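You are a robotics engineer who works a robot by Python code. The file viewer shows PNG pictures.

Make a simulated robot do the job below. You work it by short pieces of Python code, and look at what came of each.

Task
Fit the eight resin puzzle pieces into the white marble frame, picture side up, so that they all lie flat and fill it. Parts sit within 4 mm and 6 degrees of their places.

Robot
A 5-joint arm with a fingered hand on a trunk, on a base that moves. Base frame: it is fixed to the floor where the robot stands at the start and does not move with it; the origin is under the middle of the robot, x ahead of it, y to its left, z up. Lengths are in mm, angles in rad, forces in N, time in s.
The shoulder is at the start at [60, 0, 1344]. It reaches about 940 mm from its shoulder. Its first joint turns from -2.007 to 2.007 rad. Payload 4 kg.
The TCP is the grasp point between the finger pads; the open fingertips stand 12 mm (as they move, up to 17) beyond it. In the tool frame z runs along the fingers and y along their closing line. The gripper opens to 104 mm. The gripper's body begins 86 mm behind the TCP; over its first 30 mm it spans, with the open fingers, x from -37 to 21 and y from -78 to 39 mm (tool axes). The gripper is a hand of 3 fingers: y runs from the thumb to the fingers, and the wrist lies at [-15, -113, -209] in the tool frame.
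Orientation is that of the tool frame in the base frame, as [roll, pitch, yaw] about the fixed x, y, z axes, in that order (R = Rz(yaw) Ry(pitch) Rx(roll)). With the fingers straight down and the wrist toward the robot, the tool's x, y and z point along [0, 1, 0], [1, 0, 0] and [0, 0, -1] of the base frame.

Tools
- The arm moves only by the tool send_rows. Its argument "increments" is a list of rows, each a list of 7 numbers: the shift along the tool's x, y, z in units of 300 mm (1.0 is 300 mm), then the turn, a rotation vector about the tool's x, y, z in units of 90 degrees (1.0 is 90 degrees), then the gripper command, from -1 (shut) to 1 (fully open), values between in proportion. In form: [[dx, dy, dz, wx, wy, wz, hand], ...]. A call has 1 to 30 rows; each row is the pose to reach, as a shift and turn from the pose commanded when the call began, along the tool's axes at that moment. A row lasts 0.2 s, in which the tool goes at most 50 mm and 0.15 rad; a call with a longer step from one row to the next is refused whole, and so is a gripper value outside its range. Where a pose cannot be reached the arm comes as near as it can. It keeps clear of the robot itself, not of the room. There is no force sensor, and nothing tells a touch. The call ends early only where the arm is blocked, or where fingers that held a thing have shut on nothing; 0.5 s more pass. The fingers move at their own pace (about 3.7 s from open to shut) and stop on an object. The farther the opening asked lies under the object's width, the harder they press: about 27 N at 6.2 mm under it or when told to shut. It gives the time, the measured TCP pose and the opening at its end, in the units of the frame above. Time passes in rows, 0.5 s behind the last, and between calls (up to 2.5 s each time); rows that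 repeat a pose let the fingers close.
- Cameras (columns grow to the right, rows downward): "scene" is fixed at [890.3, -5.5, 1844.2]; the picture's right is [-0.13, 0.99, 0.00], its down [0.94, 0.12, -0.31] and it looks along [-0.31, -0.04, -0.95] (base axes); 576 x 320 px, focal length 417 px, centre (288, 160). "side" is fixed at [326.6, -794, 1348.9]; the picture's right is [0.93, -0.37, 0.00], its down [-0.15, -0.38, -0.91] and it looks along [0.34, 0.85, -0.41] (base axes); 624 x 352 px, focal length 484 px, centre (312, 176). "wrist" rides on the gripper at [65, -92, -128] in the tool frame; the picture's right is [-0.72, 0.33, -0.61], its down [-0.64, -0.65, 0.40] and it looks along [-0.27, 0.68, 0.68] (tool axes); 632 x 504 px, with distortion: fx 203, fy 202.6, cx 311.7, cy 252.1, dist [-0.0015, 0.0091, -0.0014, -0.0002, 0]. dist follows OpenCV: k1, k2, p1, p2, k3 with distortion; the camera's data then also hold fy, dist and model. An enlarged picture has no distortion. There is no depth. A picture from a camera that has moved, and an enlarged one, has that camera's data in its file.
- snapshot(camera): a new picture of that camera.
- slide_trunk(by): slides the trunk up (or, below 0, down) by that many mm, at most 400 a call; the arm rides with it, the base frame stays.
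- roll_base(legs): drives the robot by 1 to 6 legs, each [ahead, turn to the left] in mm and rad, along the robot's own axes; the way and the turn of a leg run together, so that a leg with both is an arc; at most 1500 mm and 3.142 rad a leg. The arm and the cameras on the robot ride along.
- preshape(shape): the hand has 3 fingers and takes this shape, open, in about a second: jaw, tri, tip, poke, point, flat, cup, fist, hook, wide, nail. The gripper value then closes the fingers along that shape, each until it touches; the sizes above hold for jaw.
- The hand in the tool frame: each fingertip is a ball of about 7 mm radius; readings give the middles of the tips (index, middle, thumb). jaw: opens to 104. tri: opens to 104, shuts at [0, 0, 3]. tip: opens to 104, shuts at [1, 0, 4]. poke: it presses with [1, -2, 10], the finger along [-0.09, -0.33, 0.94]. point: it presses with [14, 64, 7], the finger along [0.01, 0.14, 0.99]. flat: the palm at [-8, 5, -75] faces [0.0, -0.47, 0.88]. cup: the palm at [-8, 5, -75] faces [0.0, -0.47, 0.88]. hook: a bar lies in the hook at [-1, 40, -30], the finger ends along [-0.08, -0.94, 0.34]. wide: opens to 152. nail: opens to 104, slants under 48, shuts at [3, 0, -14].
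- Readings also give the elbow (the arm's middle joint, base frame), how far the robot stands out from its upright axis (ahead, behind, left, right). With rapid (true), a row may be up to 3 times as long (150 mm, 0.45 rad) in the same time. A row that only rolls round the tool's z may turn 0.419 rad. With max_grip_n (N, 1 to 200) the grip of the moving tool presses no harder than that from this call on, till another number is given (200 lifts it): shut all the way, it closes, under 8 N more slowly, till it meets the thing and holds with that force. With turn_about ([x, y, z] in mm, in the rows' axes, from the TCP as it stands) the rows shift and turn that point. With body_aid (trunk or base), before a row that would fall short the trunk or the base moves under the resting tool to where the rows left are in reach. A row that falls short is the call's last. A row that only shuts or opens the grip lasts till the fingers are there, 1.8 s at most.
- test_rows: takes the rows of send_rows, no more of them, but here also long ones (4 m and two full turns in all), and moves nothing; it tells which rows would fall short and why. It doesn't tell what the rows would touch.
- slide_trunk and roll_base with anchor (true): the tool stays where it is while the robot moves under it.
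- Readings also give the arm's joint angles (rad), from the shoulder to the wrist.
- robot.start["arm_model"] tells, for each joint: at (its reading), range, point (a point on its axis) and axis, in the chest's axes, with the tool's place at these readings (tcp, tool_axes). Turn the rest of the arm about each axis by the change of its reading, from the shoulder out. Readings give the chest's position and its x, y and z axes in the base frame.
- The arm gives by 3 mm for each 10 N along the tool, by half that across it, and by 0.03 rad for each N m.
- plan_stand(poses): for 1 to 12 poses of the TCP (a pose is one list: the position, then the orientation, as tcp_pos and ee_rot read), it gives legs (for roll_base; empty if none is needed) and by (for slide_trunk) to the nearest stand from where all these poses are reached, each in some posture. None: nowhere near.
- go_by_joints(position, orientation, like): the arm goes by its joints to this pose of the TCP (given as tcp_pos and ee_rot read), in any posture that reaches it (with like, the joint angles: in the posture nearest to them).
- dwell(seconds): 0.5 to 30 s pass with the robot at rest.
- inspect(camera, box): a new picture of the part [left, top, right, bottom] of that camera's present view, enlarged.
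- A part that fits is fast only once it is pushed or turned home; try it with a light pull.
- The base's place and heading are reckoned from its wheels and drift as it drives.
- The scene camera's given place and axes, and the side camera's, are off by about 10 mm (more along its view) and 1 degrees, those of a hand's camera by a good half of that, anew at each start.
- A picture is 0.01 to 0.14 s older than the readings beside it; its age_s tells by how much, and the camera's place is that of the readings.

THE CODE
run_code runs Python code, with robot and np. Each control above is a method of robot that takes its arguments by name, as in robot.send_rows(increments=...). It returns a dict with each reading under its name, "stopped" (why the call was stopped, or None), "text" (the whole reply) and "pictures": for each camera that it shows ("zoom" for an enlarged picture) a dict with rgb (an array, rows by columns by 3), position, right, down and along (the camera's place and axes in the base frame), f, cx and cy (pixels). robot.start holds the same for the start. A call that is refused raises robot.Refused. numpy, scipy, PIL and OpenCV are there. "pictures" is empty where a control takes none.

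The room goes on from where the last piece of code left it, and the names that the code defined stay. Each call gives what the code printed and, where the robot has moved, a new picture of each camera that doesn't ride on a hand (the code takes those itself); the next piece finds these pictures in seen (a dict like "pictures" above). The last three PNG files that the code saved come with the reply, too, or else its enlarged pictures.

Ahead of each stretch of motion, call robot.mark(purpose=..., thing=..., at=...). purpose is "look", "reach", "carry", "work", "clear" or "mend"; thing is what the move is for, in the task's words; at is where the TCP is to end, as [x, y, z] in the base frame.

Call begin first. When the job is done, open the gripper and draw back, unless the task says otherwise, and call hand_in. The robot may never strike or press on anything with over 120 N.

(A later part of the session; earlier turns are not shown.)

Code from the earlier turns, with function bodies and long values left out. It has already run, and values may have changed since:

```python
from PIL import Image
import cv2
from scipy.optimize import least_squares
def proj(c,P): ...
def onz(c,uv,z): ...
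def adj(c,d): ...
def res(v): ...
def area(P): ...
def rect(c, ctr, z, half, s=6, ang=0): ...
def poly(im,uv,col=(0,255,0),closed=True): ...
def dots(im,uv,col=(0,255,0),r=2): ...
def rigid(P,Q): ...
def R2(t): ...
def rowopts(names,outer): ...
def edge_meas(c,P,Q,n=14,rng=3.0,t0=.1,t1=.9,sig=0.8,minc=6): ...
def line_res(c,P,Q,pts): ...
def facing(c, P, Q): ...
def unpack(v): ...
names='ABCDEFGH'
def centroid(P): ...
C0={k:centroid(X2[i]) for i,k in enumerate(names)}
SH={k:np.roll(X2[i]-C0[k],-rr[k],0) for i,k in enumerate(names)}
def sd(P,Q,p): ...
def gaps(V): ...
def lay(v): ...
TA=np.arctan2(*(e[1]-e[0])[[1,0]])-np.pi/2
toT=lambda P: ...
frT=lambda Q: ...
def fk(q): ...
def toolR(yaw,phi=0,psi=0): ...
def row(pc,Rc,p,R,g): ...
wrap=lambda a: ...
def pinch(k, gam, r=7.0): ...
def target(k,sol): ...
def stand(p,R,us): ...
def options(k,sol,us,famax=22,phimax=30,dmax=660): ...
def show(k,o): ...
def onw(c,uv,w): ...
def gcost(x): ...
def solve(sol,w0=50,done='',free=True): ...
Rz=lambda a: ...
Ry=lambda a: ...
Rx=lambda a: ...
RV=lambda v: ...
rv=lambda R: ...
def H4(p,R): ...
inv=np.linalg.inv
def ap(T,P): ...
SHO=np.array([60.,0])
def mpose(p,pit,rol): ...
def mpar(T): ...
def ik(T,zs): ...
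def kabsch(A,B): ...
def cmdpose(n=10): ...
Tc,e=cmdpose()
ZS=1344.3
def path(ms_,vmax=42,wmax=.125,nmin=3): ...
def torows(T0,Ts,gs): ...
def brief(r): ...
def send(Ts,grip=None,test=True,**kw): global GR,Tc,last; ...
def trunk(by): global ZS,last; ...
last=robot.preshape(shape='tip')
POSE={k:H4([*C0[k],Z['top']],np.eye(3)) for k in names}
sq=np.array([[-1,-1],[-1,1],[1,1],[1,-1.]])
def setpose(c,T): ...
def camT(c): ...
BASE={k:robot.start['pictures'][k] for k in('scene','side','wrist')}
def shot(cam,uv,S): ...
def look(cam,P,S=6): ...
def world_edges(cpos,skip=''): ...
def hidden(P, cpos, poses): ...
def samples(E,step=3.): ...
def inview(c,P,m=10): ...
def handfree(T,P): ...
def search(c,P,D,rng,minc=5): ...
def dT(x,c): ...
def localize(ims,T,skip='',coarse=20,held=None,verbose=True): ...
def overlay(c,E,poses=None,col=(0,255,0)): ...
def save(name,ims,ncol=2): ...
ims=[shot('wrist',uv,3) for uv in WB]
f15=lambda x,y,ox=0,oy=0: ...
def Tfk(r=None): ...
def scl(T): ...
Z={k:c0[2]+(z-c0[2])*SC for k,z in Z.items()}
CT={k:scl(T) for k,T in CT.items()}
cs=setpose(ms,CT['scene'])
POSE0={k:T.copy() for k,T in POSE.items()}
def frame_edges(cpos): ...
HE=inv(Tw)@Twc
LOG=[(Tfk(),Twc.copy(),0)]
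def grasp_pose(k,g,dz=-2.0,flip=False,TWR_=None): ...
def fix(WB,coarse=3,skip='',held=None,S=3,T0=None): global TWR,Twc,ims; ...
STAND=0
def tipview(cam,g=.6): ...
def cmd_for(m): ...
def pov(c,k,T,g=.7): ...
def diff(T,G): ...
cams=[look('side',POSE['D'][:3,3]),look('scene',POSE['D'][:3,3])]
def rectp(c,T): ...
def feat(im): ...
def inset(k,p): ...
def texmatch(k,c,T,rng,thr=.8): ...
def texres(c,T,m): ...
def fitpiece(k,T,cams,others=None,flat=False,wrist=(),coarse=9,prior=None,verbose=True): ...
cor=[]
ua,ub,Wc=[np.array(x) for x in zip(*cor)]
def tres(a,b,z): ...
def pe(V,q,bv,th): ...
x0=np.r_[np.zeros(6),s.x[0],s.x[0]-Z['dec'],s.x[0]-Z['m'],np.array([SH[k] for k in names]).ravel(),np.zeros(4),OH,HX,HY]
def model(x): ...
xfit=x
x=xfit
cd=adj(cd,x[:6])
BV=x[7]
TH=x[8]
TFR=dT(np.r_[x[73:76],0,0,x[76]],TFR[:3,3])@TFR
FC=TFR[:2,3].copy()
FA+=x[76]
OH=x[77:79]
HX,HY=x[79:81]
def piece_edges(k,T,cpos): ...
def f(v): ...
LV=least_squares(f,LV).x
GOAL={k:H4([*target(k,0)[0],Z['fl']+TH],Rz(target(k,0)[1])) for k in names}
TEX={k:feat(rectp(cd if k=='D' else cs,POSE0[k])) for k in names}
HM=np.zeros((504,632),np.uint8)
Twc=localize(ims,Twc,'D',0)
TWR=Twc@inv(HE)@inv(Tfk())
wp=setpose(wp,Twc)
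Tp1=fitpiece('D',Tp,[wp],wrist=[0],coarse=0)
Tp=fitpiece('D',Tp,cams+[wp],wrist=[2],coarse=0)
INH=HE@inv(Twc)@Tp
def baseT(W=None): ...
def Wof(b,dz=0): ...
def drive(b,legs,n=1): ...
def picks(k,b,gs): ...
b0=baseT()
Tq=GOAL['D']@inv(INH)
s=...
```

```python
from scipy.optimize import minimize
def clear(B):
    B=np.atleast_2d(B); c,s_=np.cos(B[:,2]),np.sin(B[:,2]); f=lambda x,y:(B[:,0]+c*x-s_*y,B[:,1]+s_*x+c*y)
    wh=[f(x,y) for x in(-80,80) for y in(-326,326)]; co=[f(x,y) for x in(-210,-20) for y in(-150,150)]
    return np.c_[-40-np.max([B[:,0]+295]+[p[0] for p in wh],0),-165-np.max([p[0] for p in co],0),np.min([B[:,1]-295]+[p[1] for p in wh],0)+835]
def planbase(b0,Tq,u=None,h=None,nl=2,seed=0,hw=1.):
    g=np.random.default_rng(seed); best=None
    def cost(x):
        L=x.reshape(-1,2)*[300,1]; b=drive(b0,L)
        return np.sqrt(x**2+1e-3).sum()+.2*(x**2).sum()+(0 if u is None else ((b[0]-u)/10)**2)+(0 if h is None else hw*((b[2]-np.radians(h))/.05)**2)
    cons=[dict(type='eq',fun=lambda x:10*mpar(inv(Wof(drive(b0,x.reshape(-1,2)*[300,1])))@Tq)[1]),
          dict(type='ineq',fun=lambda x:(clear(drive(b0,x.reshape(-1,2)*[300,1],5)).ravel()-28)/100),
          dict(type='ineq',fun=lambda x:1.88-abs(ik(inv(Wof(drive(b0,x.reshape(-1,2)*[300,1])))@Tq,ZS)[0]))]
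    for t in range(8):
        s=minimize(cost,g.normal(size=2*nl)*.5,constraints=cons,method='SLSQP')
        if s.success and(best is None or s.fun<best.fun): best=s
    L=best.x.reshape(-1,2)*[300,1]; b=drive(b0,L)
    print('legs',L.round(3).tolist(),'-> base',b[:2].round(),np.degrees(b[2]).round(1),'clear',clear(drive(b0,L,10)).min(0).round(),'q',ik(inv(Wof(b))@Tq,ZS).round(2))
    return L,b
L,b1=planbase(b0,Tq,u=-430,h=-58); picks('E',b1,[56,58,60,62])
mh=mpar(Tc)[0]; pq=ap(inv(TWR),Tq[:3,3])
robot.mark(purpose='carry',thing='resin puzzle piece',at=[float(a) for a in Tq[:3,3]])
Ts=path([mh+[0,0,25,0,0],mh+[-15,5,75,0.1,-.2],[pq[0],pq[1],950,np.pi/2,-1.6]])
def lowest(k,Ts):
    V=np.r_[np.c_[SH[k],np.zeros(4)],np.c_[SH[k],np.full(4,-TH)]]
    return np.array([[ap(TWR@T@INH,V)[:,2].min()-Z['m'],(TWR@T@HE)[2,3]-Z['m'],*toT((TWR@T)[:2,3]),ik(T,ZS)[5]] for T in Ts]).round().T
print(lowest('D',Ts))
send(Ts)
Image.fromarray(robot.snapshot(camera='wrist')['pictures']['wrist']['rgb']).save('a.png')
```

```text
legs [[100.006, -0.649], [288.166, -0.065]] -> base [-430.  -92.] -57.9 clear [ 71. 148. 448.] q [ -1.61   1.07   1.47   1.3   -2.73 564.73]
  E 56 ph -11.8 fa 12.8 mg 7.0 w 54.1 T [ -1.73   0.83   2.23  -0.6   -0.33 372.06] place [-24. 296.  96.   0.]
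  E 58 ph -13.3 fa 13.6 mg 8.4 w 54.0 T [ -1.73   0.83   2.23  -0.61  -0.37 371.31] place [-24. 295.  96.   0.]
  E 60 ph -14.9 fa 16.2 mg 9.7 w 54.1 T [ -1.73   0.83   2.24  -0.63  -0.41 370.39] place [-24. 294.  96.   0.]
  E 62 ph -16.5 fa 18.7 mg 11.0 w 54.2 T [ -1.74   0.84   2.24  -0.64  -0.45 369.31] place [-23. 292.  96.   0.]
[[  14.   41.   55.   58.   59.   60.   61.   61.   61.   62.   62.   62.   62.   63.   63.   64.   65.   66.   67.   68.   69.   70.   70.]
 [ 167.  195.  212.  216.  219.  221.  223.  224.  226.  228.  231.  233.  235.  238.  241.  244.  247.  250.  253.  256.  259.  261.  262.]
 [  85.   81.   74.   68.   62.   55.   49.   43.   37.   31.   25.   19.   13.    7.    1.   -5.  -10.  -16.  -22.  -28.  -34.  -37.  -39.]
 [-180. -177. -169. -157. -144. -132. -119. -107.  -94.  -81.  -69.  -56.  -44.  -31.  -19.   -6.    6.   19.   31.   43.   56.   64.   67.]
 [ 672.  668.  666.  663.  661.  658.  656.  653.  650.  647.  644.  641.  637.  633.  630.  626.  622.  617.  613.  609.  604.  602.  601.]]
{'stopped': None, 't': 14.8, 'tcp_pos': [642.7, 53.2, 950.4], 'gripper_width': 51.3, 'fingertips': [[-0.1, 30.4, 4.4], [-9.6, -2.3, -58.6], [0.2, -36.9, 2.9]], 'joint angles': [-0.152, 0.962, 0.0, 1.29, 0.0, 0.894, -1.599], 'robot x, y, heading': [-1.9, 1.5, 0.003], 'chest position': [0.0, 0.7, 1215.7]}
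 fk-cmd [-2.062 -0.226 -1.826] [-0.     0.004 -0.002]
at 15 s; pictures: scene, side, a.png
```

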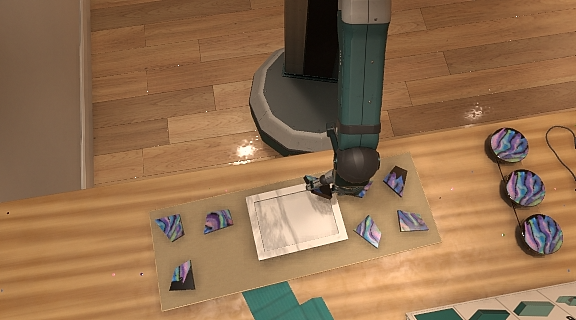

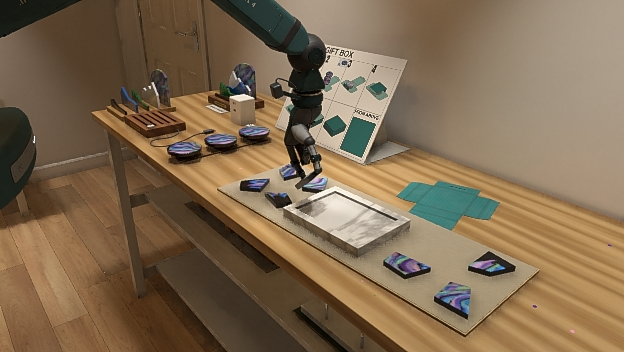

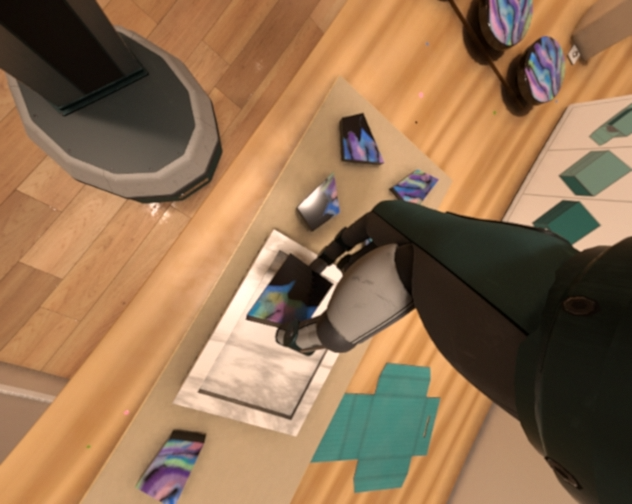

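```python
INH_prev=INH.copy()
o=fix([(250,370),(320,200),(200,430)],skip='D',held=('D',inv(HE)@INH))
def inhand(k,use=('side','scene'),coarse=9):
    global INH,Tp,cams
    T=Twc@inv(HE)@INH; cams=[look(c,T[:3,3]) for c in use]+[setpose(shot('wrist',(305,300),4.5),Twc)]
    Tp=fitpiece(k,T,cams,wrist=[len(use)],coarse=coarse,others={j:POSE[j] for j in names if j!=k}); N=HE@inv(Twc)@Tp
    print(' slip(tool)',N[:3,3]-INH[:3,3],np.degrees(rv(N[:3,:3]@INH[:3,:3].T))); INH=N
    tp=ap(inv(INH),last['fingertips'])[[0,2]]; print(' tips in piece',tp.round(1).tolist(),inset(k,tp[:,:2]))
    return [pov(c,k,Tp) for c in cams]
o2=inhand('D',coarse=12); save('a.png',o+o2,3); print(SH['D'])
```

```text
coarse [-1. -1.  0.] 0.15
 coarse [0. 1. 0.] 0.0
 localize n 748 med 0.2 inl 0.95
 vision-pred [1.961 0.699 1.065] [-0.004  0.013 -0.003]
 fit D edges [128, 114, 61] tex [5, 56] med 0.39 inl 0.81 sd [0.02 0.02 0.04] [0.06 0.09 0.06]
 slip(tool) [6.237 0.509 3.216] [-0.091 -6.461  0.42 ]
 tips in piece [[23.6, -24.6, -3.7], [-33.6, 10.8, -3.0]] [-5.189 -5.831]
[[  4.757 -36.6  ]
 [-31.732  -1.347]
 [-17.915  37.777]
 [ 39.03   -1.261]]
at 15 s; pictures: a.png
```

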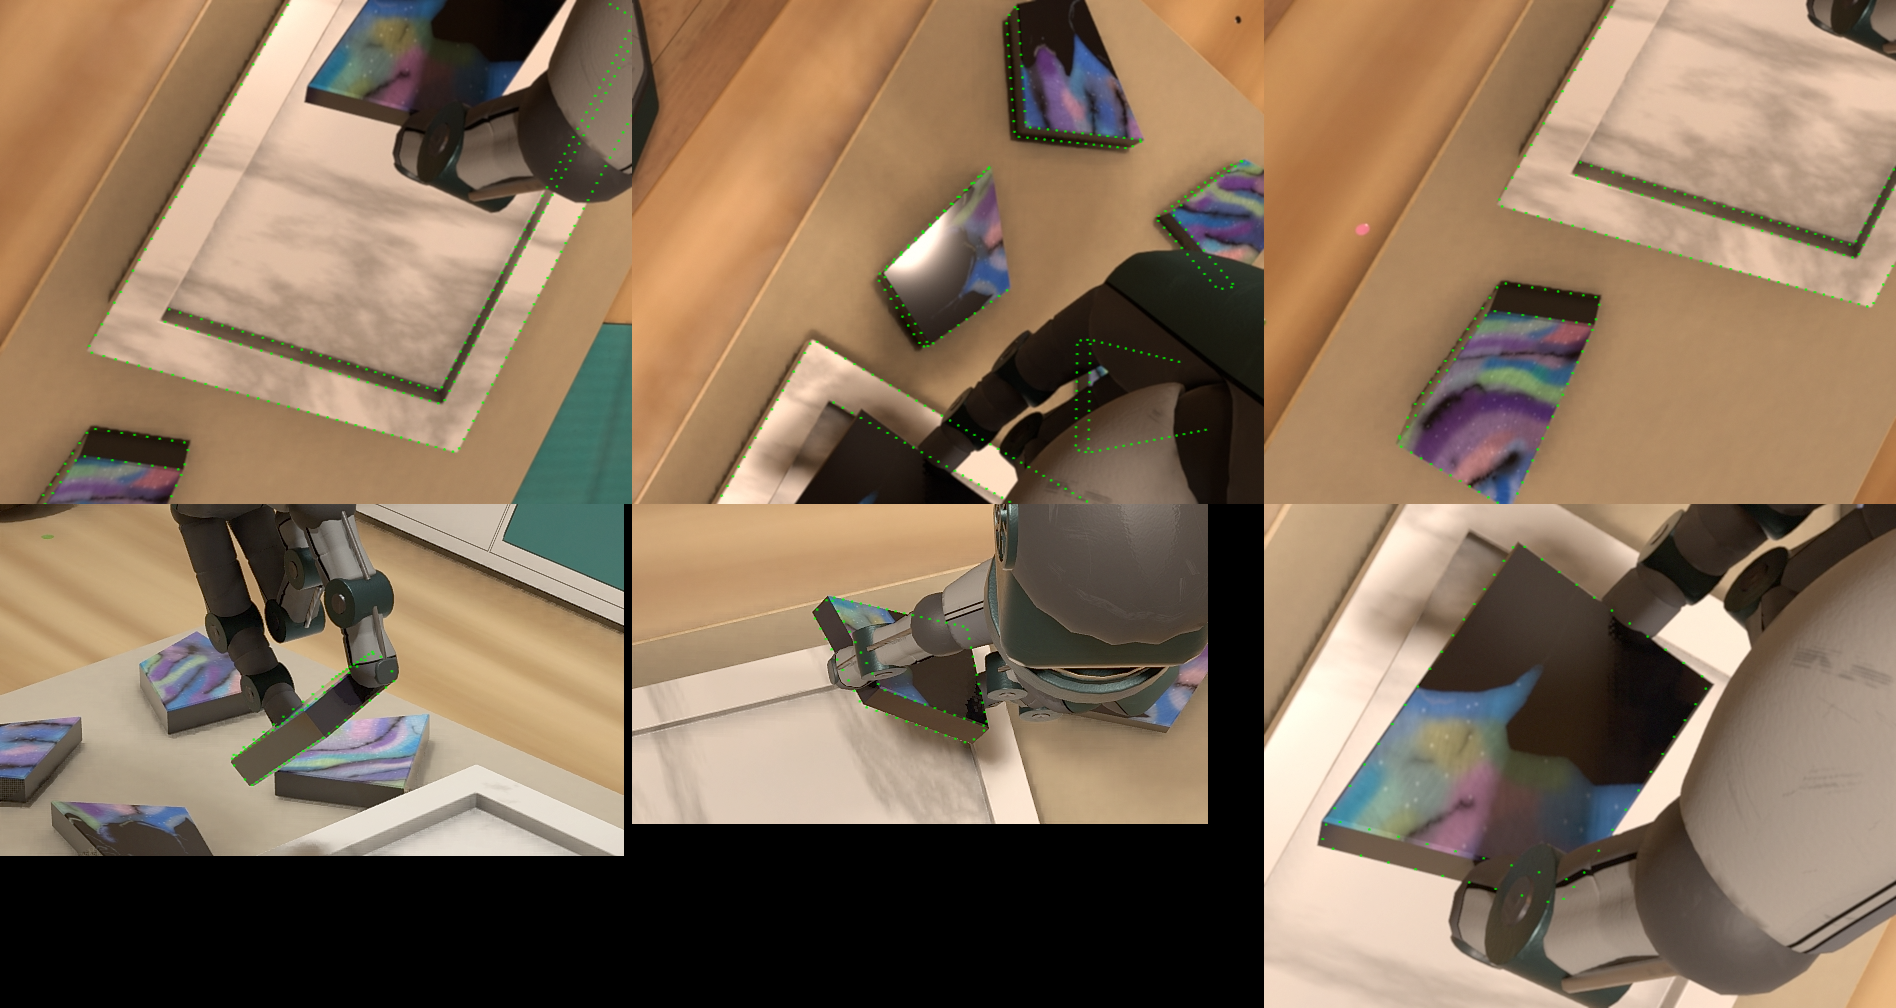

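```python
def slipcheck(k):
    global INH
    c=setpose(shot('wrist',(305,300),4.5),HE); a=feat(rectp(REFC,INHREF)); 
    old=TEX[k]; TEX[k]=a; T=INH.copy()
    try:
        for tr in (6,2,1):
            m=texmatch(k,c,T,tr,.9); ctr=T[:3,3]
            s=least_squares(lambda x:np.r_[texres(c,dT(x,ctr)@T,m),x*[.05,.5,.05,10,1,3]],np.zeros(6),loss='cauchy',f_scale=.3*tr); T=dT(s.x,ctr)@T
    finally: TEX[k]=old
    print(' n',len(m[0]),np.median(abs(s.fun)).round(2),'slip(tool)',T[:3,3]-INH[:3,3],np.degrees(rv(T[:3,:3]@INH[:3,:3].T))); INH=T
    print(' tips in piece',ap(inv(INH),last['fingertips'])[[0,2]].round(1).tolist()); return c
REFC=setpose(cams[-1],HE); INHREF=INH.copy()
m=mpar(Tc)[0]+[3,-5,-18,0,-.1]
send([mpose(m[:3],m[3],m[4])],max_grip_n=3)
c=slipcheck('D'); save('a.png',[REFC['rgb'],pov(c,'D',INH)])
```

```text
{'stopped': None, 't': 15.4, 'tcp_pos': [644.4, 46.7, 931.6], 'gripper_width': 50.9, 'fingertips': [[-0.1, 30.4, 4.4], [-8.6, -2.8, -57.7], [1.2, -38.3, 3.2]], 'joint angles': [-0.145, 0.986, 0.0, 1.295, 0.0, 0.864, -1.698], 'robot x, y, heading': [-1.9, 1.5, 0.003], 'chest position': [-0.2, 0.6, 1215.7]}
 fk-cmd [-2.635 -0.237  0.316] [-0.     0.004 -0.001]
 n 67 0.07 slip(tool) [ 0.449 -0.005 -0.061] [1.824 0.241 1.784]
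 tips in piece [[24.0, -24.6, -2.5], [-34.6, 11.4, -4.6]]
at 15 s; pictures: scene, side, a.png
```

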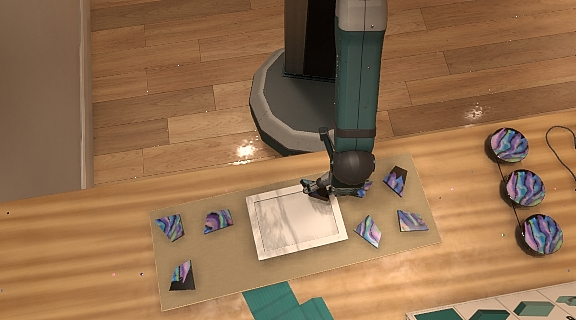

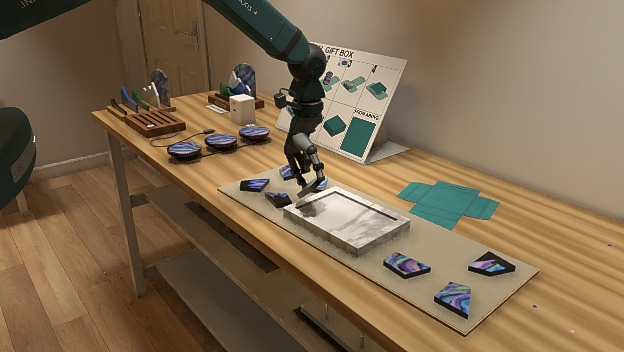

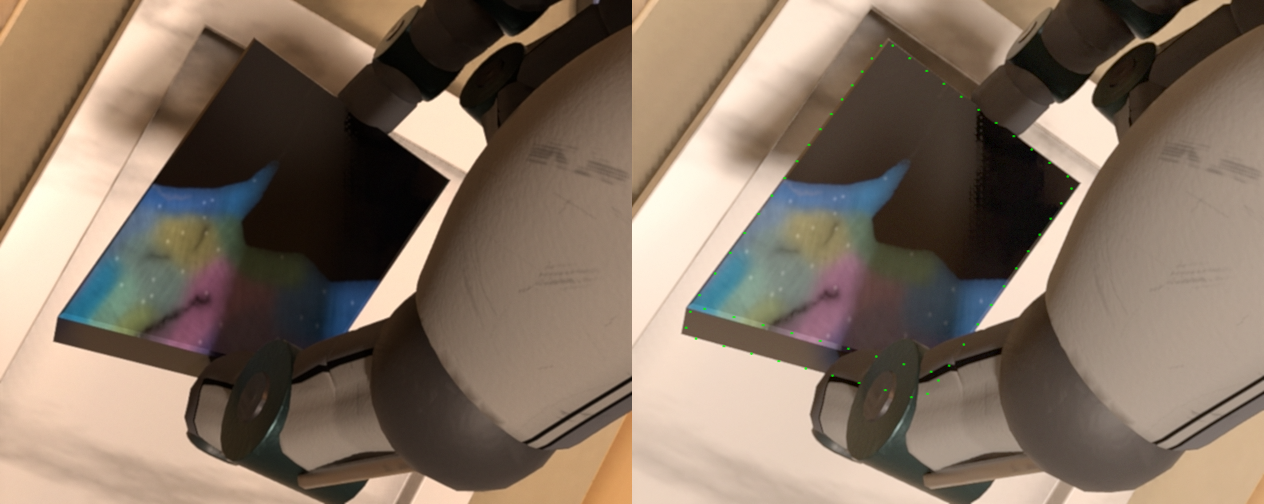

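```python
REFC=c; INHREF=INH.copy()
send(path([mpar(Tc)[0]+[0,0,0,0,-.7]]))
c=slipcheck('D'); o=fix([(250,370),(320,200),(150,250)],skip='D',held=('D',inv(HE)@INH)); o2=inhand('D',coarse=3); save('a.png',o+o2,3)
```

```text
{'stopped': None, 't': 17.5, 'tcp_pos': [646.1, 48.7, 931.0], 'gripper_width': 52.1, 'fingertips': [[0.0, 31.0, 3.8], [-9.1, -4.3, -53.9], [-0.2, -37.6, 3.7]], 'joint angles': [-0.141, 0.923, 0.0, 1.428, 0.0, 0.792, -2.4], 'robot x, y, heading': [-1.9, 1.5, 0.003], 'chest position': [-0.1, 0.6, 1215.7]}
 fk-cmd [-1.252 -0.454 -0.949] [-0.001  0.001 -0.   ]
 n 48 0.12 slip(tool) [-0.39  -0.057 -0.475] [-1.118 -0.09  -1.084]
 tips in piece [[24.4, -24.8, -3.0], [-34.1, 10.9, -4.9]]
 coarse [-1.  1.  0.] 0.15
 coarse [ 0. -1.  0.] 0.0
 localize n 282 med 0.12 inl 1.0
 vision-pred [ 0.236  0.448 -1.03 ] [-0.007 -0.001 -0.002]
 fit D edges [140, 120, 70] tex [55, 18, 53] med 0.38 inl 0.81 sd [0.02 0.02 0.03] [0.06 0.06 0.05]
 slip(tool) [-0.017  0.587  1.224] [-0.312 -2.568  0.535]
 tips in piece [[24.0, -24.5, -2.3], [-34.9, 10.6, -4.2]] [-5.368 -6.994]
at 17 s; pictures: scene, side, a.png
```

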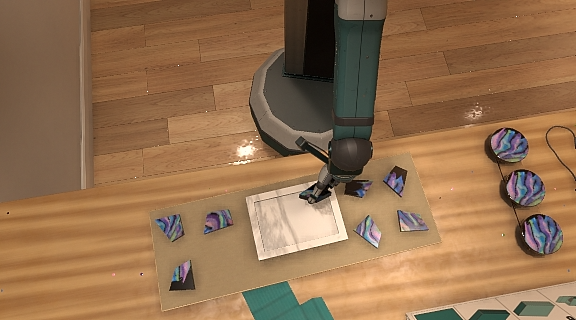

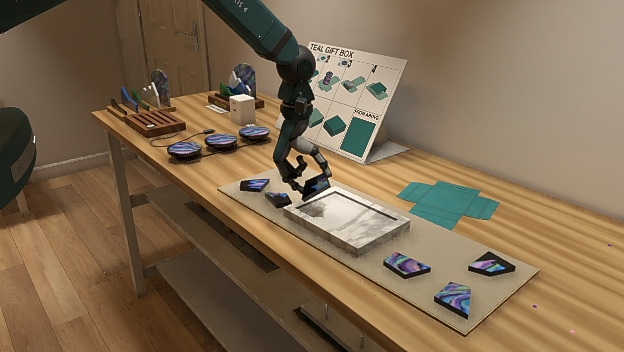

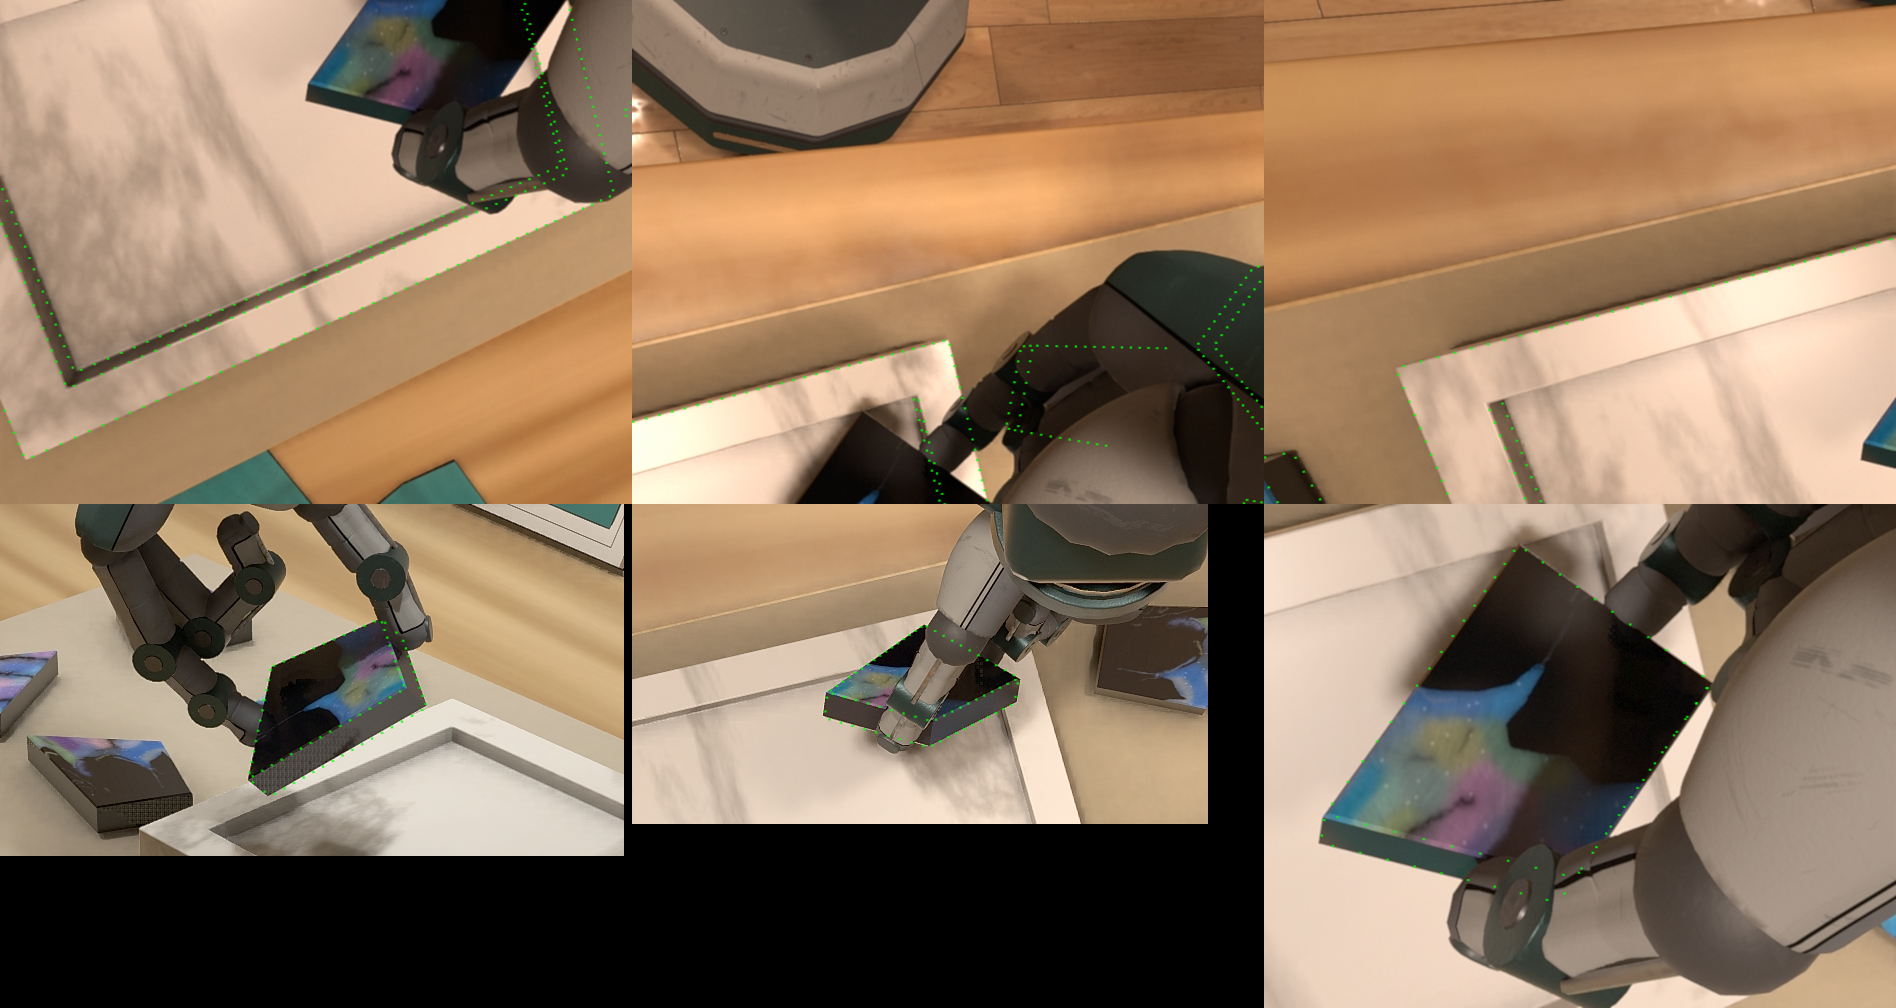

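```python
b0=baseT(); Tq=GOAL['D']@inv(INH); print(b0, 'lean',np.degrees(np.arcsin(Tq[2,:2])))
L,b1=planbase(b0,Tq,u=-420,h=-58); picks('E',b1,[56,58,60,62])
for a,b,_ in LOG: W=b@inv(HE)@inv(a); print(ap(W,a[:3,3])-a[:3,3],rv(W[:3,:3]))
```

```text
[-667.783  207.799   -0.302] lean [23.658  1.536]
legs [[26.793, -0.703], [426.858, -0.008]] -> base [-420. -169.] -58.0 clear [ 61. 138. 371.] q [ -1.79   1.24   1.14   1.53  -2.53 624.59]
  E 56 ph -6.4 fa 12.8 mg 7.0 w 54.1 T [ -1.85   0.86   2.07  -0.45  -0.18 418.87] place [-17. 280.  39.   0.]
  E 58 ph -7.8 fa 13.6 mg 8.4 w 54.0 T [ -1.85   0.86   2.07  -0.46  -0.22 418.67] place [-17. 280.  39.   0.]
  E 60 ph -9.3 fa 16.2 mg 9.7 w 54.1 T [ -1.85   0.86   2.07  -0.47  -0.26 418.31] place [-17. 280.  40.   0.]
  E 62 ph -10.8 fa 18.7 mg 11.0 w 54.2 T [ -1.86   0.87   2.07  -0.48  -0.3  417.77] place [-17. 279.  40.   0.]
[-0.932 -3.672 -0.073] [-0.  0.  0.]
[-1.971 -3.231 -2.102] [-0.     0.006 -0.   ]
[-1.405 -3.459 -1.563] [-0.001  0.004 -0.001]
[ 0.369 -2.97   0.176] [-0.003  0.012 -0.002]
[ 0.386 -2.576 -0.885] [-0.01   0.011 -0.004]
at 17 s; pictures: none, as the robot has not moved
```

```python
def odo(r): x,y,h=r['robot x, y, heading']; return H4([x,y,0],Rz(h))
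def roll(L,anchor=False):
    global last,TWR,STAND,Tc
    r0=last; b=drive(baseT(),L)
    last=robot.roll_base(legs=[[float(a),float(t)] for a,t in L],**({'anchor':True} if anchor else {})); brief(last); STAND+=1
    TWR=Wof(np.r_[baseT0[:2],baseT0[2]],DZ)@inv(odo(r0))@odo(last)
    print(' planned',b,'odometry',baseT())
    if last['stopped'] or anchor: print(last['text'])
baseT0=baseT(); DZ=-1.
roll(L,True)
Tcb,e=cmdpose(); Tcr=inv(odo(last))@Tcb; print(e,mpar(Tcr),mpar(Tfk()))
Image.fromarray(robot.snapshot(camera='wrist')['pictures']['wrist']['rgb']).save('a.png')
```

```text
{'stopped': None, 't': 32.1, 'tcp_pos': [641.2, 61.7, 929.7], 'gripper_width': 52.2, 'fingertips': [[0.0, 31.0, 3.8], [-9.1, -4.3, -53.9], [-0.2, -37.6, 3.7]], 'joint angles': [-1.761, 0.703, 0.0, 1.892, 0.0, 0.546, -1.487], 'robot x, y, heading': [347.6, -278.3, -0.691], 'chest position': [350.7, -276.0, 1215.2]}
 planned [-419.615 -169.442   -1.013] odometry [-418.358 -163.988   -0.996]
t: 32.1
tcp_pos: [641.2, 61.7, 929.7]
ee_rot: [-2.495, 0.001, -2.153]
gripper_width: 52.2
shape: tip
fingertips: [[0.0, 31.0, 3.8], [-9.1, -4.3, -53.9], [-0.2, -37.6, 3.7]]
joint angles: [-1.761, 0.703, 0.0, 1.892, 0.0, 0.546, -1.487]
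elbow: [515.7, -96.8, 1449.5]
trunk travel left (down, up): [-728.0, 262.0]
robot x, y, heading: [347.6, -278.3, -0.691]
stands out: [286.0, 286.0, 509.0, 326.0]
chest position: [350.7, -276.0, 1215.2]
chest axes: [[0.7719, -0.6357, -0.0003], [0.6357, 0.7719, -0.0003], [0.0004, 0.0, 1.0]]
0.32753725647231136 (array([  8.978, 447.95 , 931.222,   1.57 ,  -1.49 ]), np.float64(3.3768393228929154e-05)) (array([  8.904, 444.712, 930.169,   1.57 ,  -1.487]), np.float64(-1.4782035137108668e-05))
at 32 s; pictures: scene, side, a.png
```

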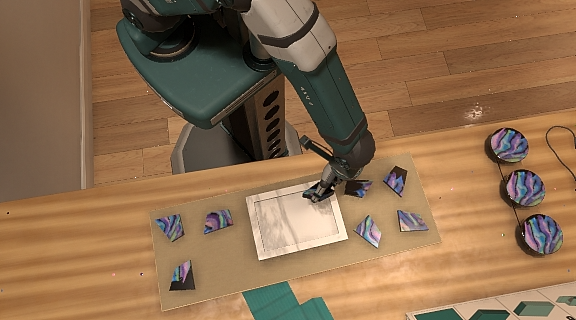

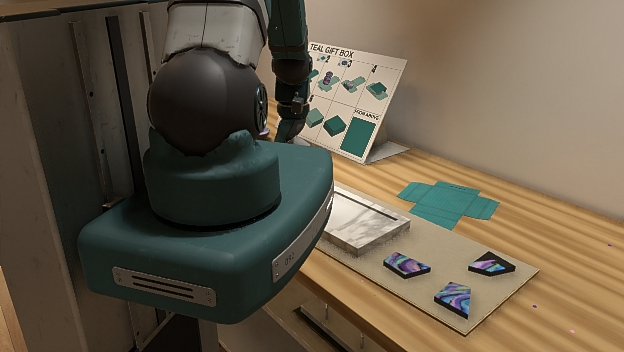

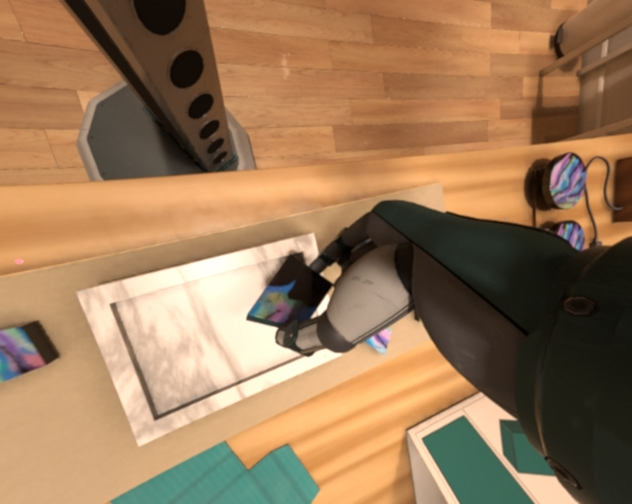

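```python
m=mpar(Tcr)[0]; Tc=mpose(m[:3],m[3],m[4])
o=fix([(180,360),(300,250),(105,330)],coarse=24,skip='D',held=('D',inv(HE)@INH)); o2=inhand('D',use=('scene',),coarse=3); save('a.png',o+o2,3)
print(baseT(),(Twc@inv(HE))[:3,3])
def calib():
    ids=sorted({l[2] for l in LOG}); W0={i:[l[1]@inv(HE)@inv(l[0]) for l in LOG if l[2]==i][0] for i in ids}
    def f(x):
        he=HE@dT(x[:6],np.zeros(3)); o=[]
        for a,b,i in LOG:
            y=x[9+3*ids.index(i):][:3]; W=H4([y[0],y[1],x[6]],Rz(y[2])); Tv=b@inv(he); Tm=W@sag(a,x[7:9])
            o+=[(Tv[:3,3]-Tm[:3,3])/.8,rv(Tv[:3,:3]@Tm[:3,:3].T)/.002]
        return np.concatenate(o+[(he@inv(HE))[:3,3]/.7,x[7:9]/.01])
    x0=np.r_[np.zeros(9),np.concatenate([[*W0[i][:2,3],np.arctan2(W0[i][1,0],W0[i][0,0])] for i in ids])]
    s=least_squares(f,x0,loss='soft_l1',x_scale='jac'); he=HE@dT(s.x[:6],np.zeros(3))
    print('calib',s.x[:9].round(4),'tcp shift',(he@inv(HE))[:3,3]); print(s.fun[:-5].reshape(-1,6)[-12:].round(1)); return he,s.x
def sag(T,k):
    d=T[:2,3]-SHO; r=np.linalg.norm(d); ax=np.array([-d[1],d[0],0])/r
    return H4(T[:3,3]-[0,0,k[1]*r*r/600],RV(ax*k[0]*r/600)@T[:3,:3])
he,xc=calib()
```

```text
coarse [-2.  2.  0.] 0.0
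 coarse [0. 0. 0.] 0.0
 localize n 458 med 0.12 inl 0.99
 vision-pred [ 1.813 -0.646  0.455] [-0.01   0.01  -0.002]
 fit D edges [120, 108] tex [19, 52] med 0.39 inl 0.78 sd [0.02 0.02 0.04] [0.08 0.07 0.05]
 slip(tool) [-0.23  -1.142 -0.897] [-0.415 -0.506 -0.22 ]
 tips in piece [[25.3, -24.5, -3.4], [-33.7, 10.5, -4.7]] [-6.337 -5.772]
[-417.396 -164.199   -0.998] [642.176  52.107 929.623]
calib [ 0.054  1.285 -0.416  0.009 -0.005 -0.008  0.216  0.005  0.001] tcp shift [ 0.564 -0.225  0.219]
[[ 0.8 -0.2  1.5 -0.1 -1.6  0. ]
 [-0.5  0.5 -1.  -0.   1.6  0. ]
 [ 0.1  0.2 -0.3 -0.4  0.2 -0.4]
 [ 0.1 -0.8  1.  -0.7 -0.7  0.4]
 [-0.4  0.1 -0.3 -1.6  0.2 -0.6]
 [ 0.   0.  -0.3  0.2  1.2 -0. ]]
at 32 s; pictures: a.png
```

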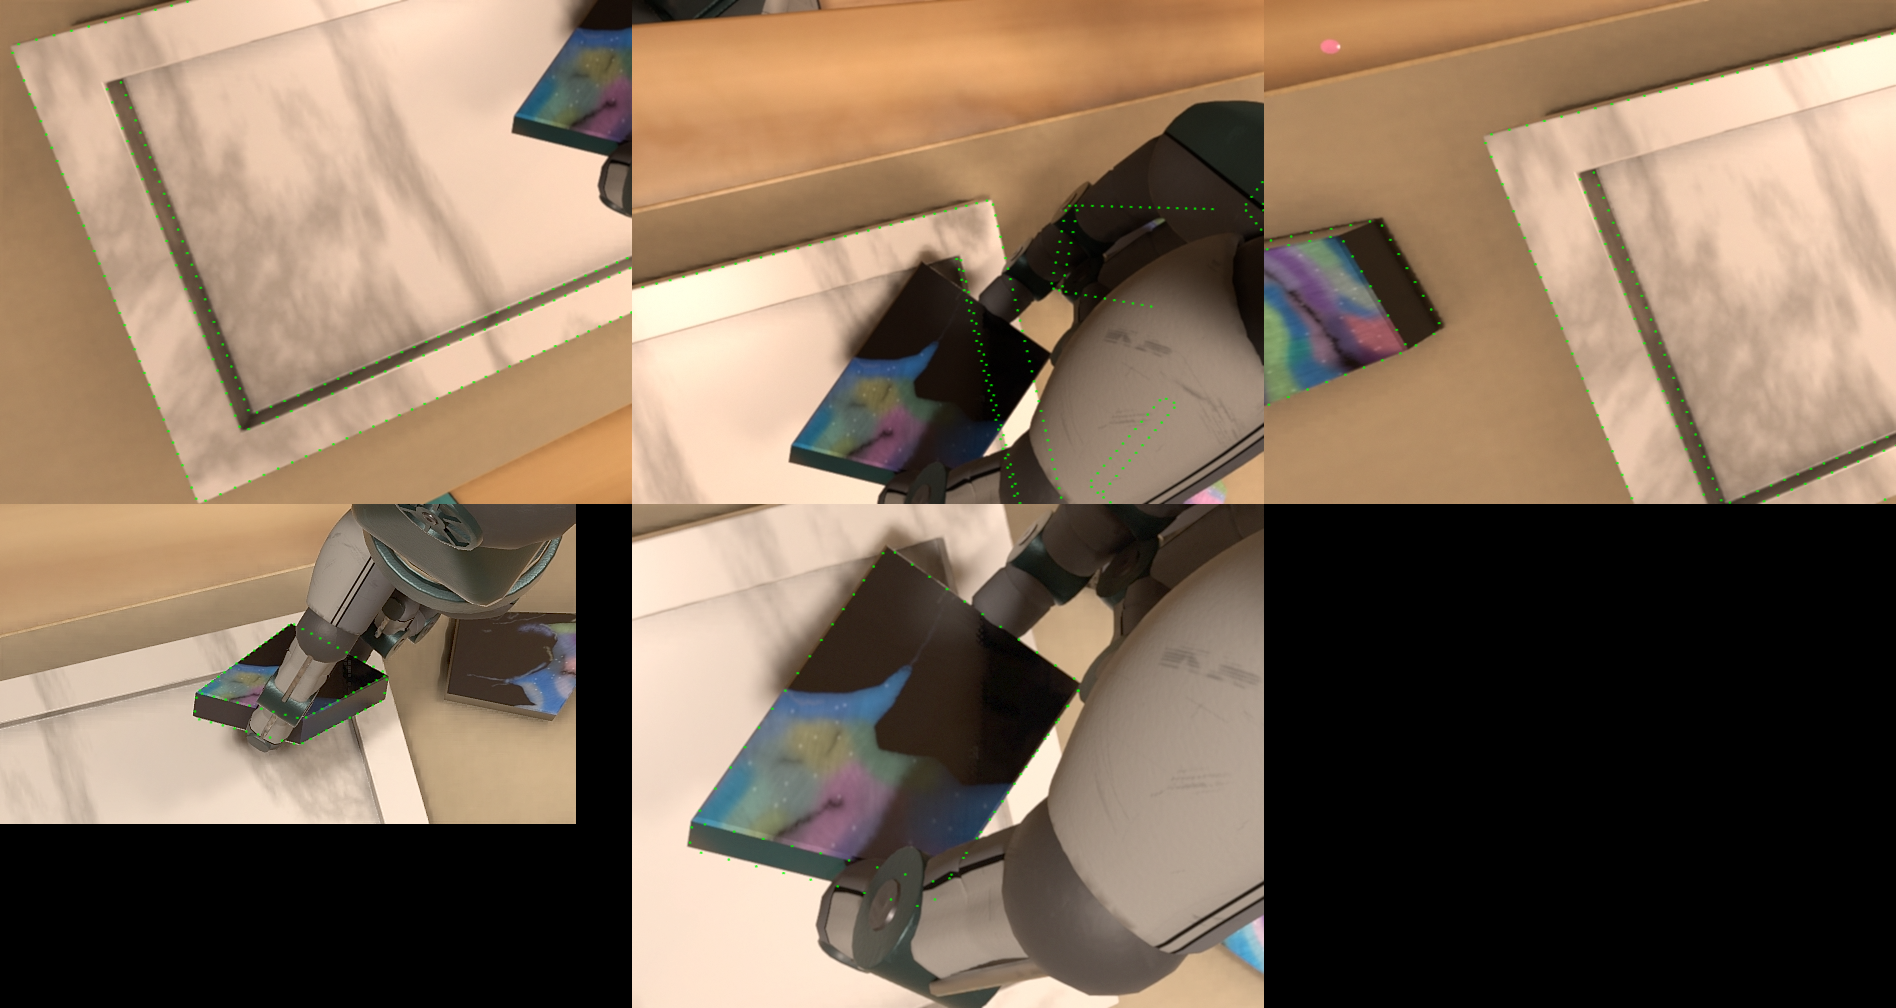

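```python
Ta=fitpiece('D',Tp,[cams[1]],wrist=[0],coarse=0); print(*diff(Ta,Tp))
Tb=fitpiece('D',Tp,[cams[0]],coarse=0); print(*diff(Tb,Tp))
def big(c,k,T,f=2,g=.6,half=None):
    im=cv2.resize((255*(c['rgb']/255)**g).astype(np.uint8),None,fx=f,fy=f,interpolation=cv2.INTER_CUBIC)
    P,D,W=samples(piece_edges(k,T,c['position']),4); dots(im,(proj(c,ap(T,P))+.5)*f-.5,r=.8)
    if half:
        u=((proj(c,T[:3,3])+.5)*f).astype(int); im=im[max(0,u[1]-half):u[1]+half,max(0,u[0]-half):u[0]+half]
    return im
save('a.png',[big(cams[1],'D',Ta,half=480),big(cams[0],'D',Tb,4,half=480)])
c1=setpose(shot('wrist',(110,300),6),Twc); c2=setpose(shot('wrist',(160,410),6),Twc); c3=setpose(shot('wrist',(290,255),6),Twc)
save('b.png',[overlay(c,world_edges(Twc[:3,3],'D')) for c in(c1,c2,c3)],3)
```

```text
fit D edges [90] tex [53] med 0.19 inl 0.92 sd [0.04 0.04 0.12] [0.12 0.13 0.08]
d(frame axes) [-0.406  0.299  0.458] deg [-1.33  -0.58  -0.806]
 fit D edges [117] tex [21] med 0.24 inl 0.91 sd [0.56 0.1  2.05] [0.18 0.2  0.11]
d(frame axes) [-1.417  0.578 -6.087] deg [-0.149  0.178 -0.173]
at 32 s; pictures: a.png, b.png
```

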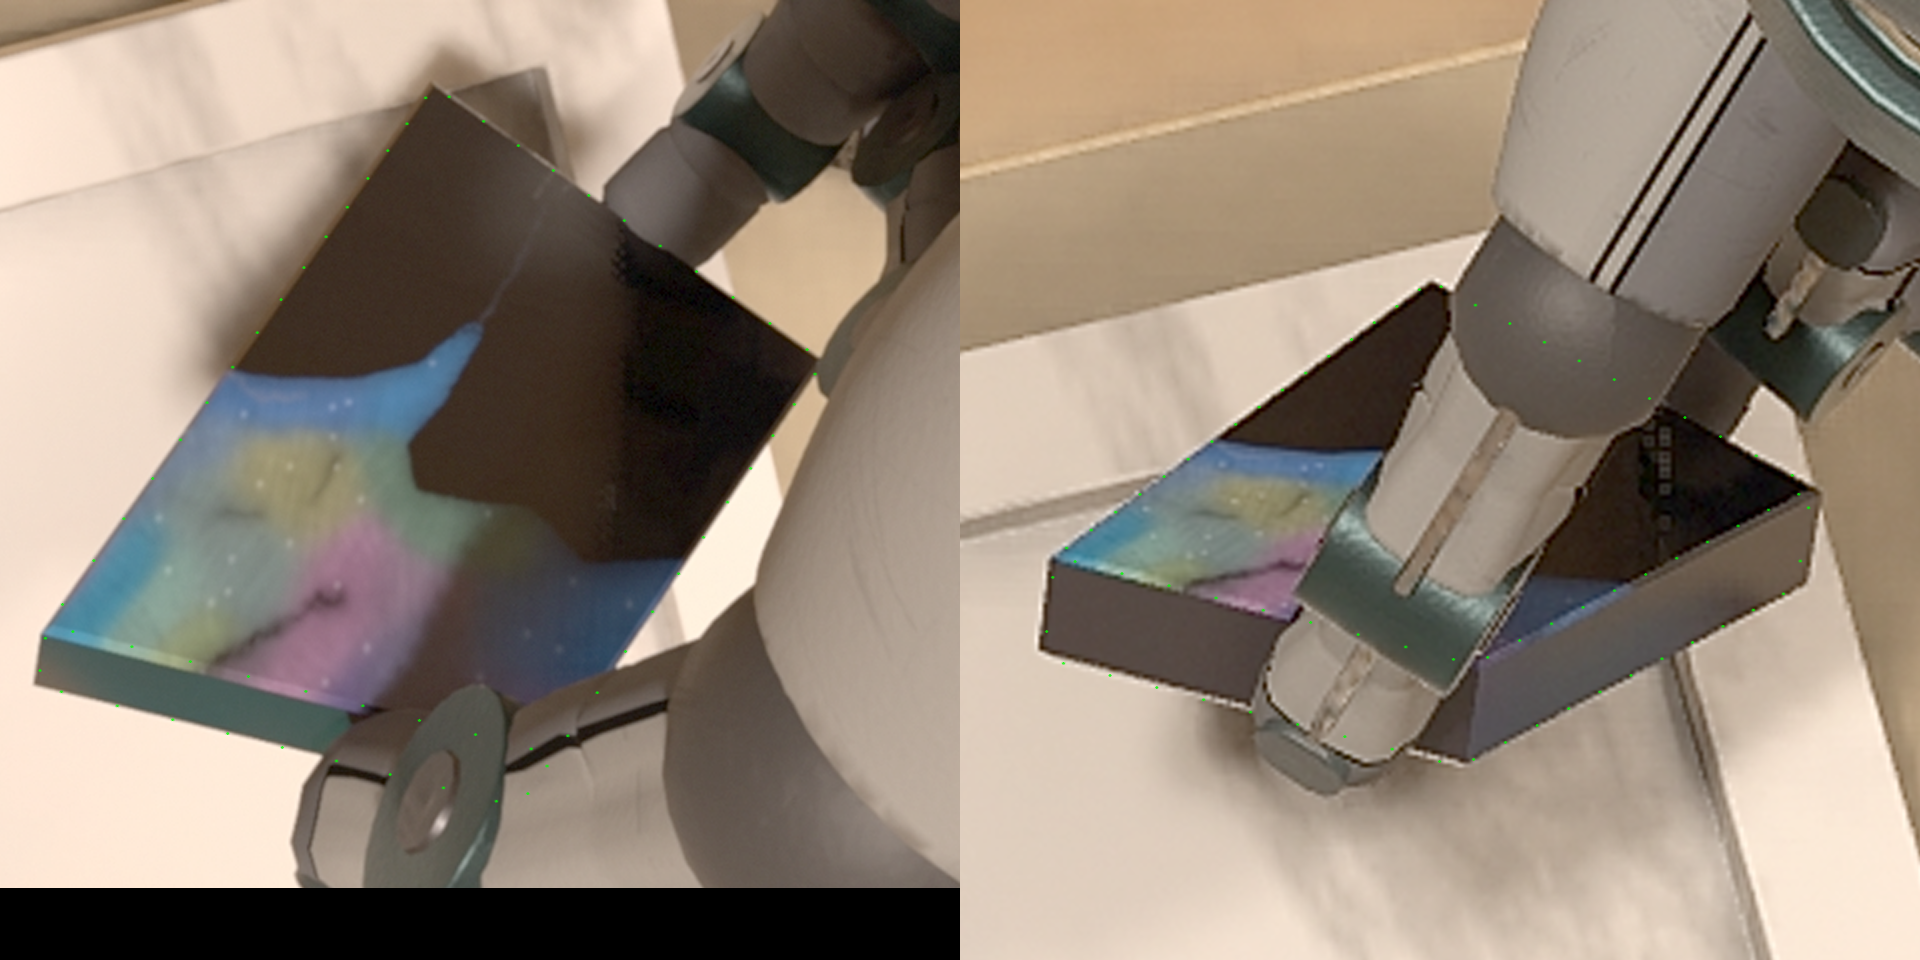

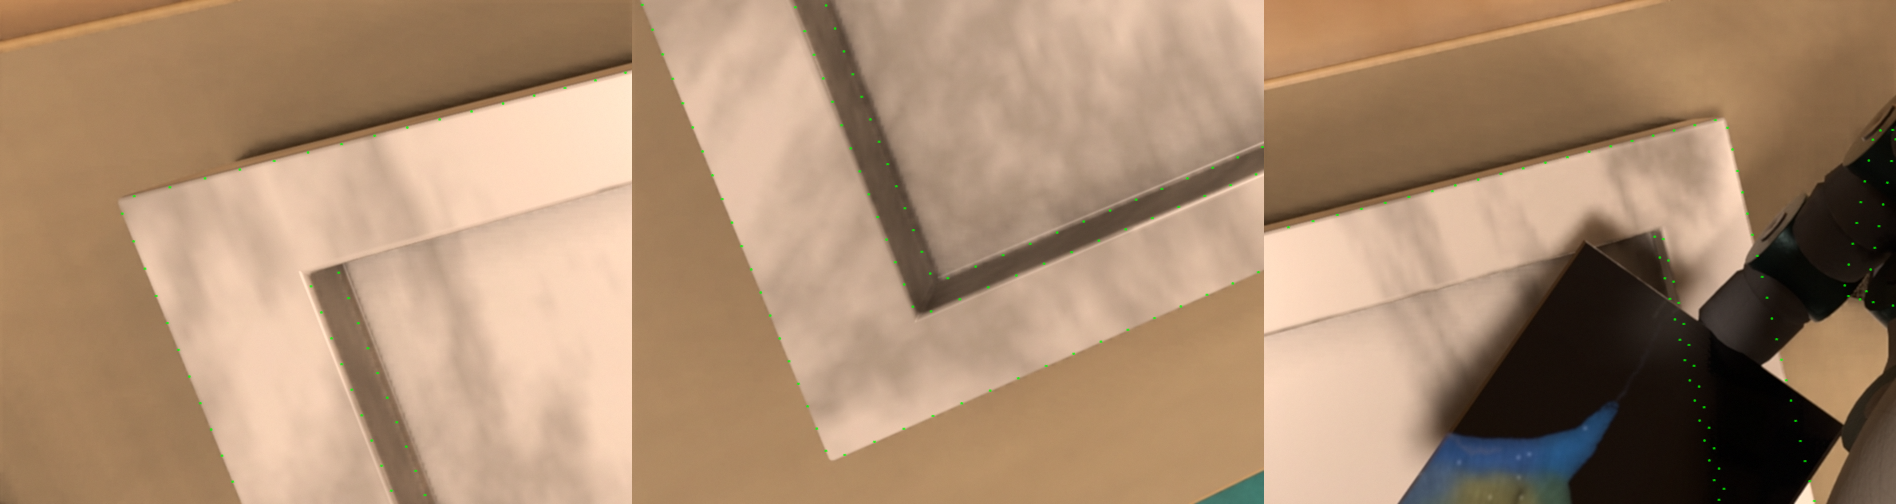

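```python
def sethe(he):
    global HE,INH,TWR
    INH=he@inv(HE)@INH; HE=he; TWR=Twc@inv(HE)@inv(Tfk())
sethe(he); RIM=Z['f']+.5
def goalT(k,dx=0,dy=0,dz=0,yaw=0,tilt=(0,0)):
    G=GOAL[k]; return H4(G[:3,3]+Rz(FA)@[dx,dy,dz],RV(Rz(FA)@np.radians([*tilt,0]))@Rz(np.radians(yaw))@G[:3,:3])
def place_m(k,G,wz=.25):
    V=np.c_[SH[k],np.full(4,-TH)]; m0=mpar(inv(TWR)@G@inv(INH))[0]
    s=least_squares(lambda m:((ap(TWR@mpose(m[:3],m[3],m[4])@INH,V)-ap(G,V))*[1,1,wz]).ravel(),m0,x_scale=[1,1,1,.03,.03])
    T=mpose(s.x[:3],*s.x[3:]); print(' plan',*diff(TWR@T@INH,GOAL[k]),'q',ik(T,ZS).round(2)); return s.x
def state(k,T=None):
    T=Twc@inv(HE)@INH if T is None else T
    V=np.c_[SH[k],np.full(4,-TH)]; print(' now',*diff(T,GOAL[k])); print(' corners(BL,TL,TR,BR)',((ap(T,V)-ap(GOAL[k],V))@Rz(FA)).round(1).tolist())
    tp=ap(Twc@inv(HE),last['fingertips'])[[0,2]]; print(' tips xy',((tp[:,:2]-FC)@R2(FA)).round(1).tolist(),'tip bottoms over floor',(tp[:,2]-[7,8]-Z['fl']).round(1))
m=place_m('D',goalT('D',1.5,-1.5,13)); m0=mpar(Tc)[0]
Ts=path([np.r_[m[:2],m0[2]-12,m[3:]],m],vmax=15); print(lowest('D',Ts)[:2])
send(Ts)
Image.fromarray(robot.snapshot(camera='wrist')['pictures']['wrist']['rgb']).save('b.png')
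def autobox(T,skip='',n=4,S=3):
    P,D,W=samples(world_edges(T[:3,3],skip)); c=setpose(BASE['wrist'],T); o=inview(c,P,3)&handfree(T,P)&(W==1); uv=proj(c,P[o]); w=1/np.linalg.norm(P[o]-T[:3,3],axis=1)**2; out=[]
    cand=np.array([(x,y) for x in np.linspace(316/S,632-316/S,22) for y in np.linspace(252/S,504-252/S,18)])
    for i in range(n):
        ins=(abs(uv[None]-cand[:,None])<[316/S-4,252/S-4]).all(2); j=(ins@w).argmax(); out.append(tuple(cand[j])); w=w*~ins[j]
    return out
def fixa(k='',coarse=3,n=4): return fix(autobox(TWR@Tfk()@HE,k,n),coarse,k,(k,inv(HE)@INH) if k else None)
o=fixa('D'); state('D'); save('a.png',o+[pov(setpose(shot('wrist',(305,300),4.5),HE),'D',INH),look('scene',GOAL['D'][:3,3])['rgb']],3)
```

```text
plan d(frame axes) [ 1.611 -1.757 12.977] deg [ 1.229  0.536 -0.037] q [ -1.76   1.18   1.23   1.49  -2.54 609.88]
[[ 48.  48.  49.  50.  50.  51.  51.  50.  49.  47.  41.  32.  29.]
 [245. 247. 249. 250. 249. 247. 243. 237. 229. 217. 201. 188. 184.]]
{'stopped': None, 't': 35.0, 'tcp_pos': [636.4, 59.9, 888.0], 'gripper_width': 52.2, 'fingertips': [[0.0, 31.0, 3.8], [-9.1, -4.3, -53.9], [-0.2, -37.6, 3.7]], 'joint angles': [-1.761, 1.164, 0.0, 1.253, 0.0, 1.478, -2.539], 'robot x, y, heading': [347.5, -278.2, -0.691], 'chest position': [350.4, -275.6, 1215.2]}
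 fk-cmd [ 1.301 -3.537 -0.152] [ 0.    -0.     0.002]
 coarse [1. 1. 0.] -0.3
 coarse [ 1. -1.  0.] 0.0
 localize n 516 med 0.25 inl 0.96
 vision-pred [-1.631  0.25  -0.453] [ 0.    -0.003  0.004]
 now d(frame axes) [-2.293 -3.758 12.417] deg [1.191 0.301 0.113]
 corners(BL,TL,TR,BR) [[-2.4, -3.6, 13.0], [-2.4, -3.5, 12.8], [-2.3, -3.4, 11.9], [-2.3, -3.6, 12.0]]
 tips xy [[-68.6, 64.0], [-1.7, 79.3]] tip bottoms over floor [14.1 12.2]
at 35 s; pictures: scene, side, b.png, a.png
```

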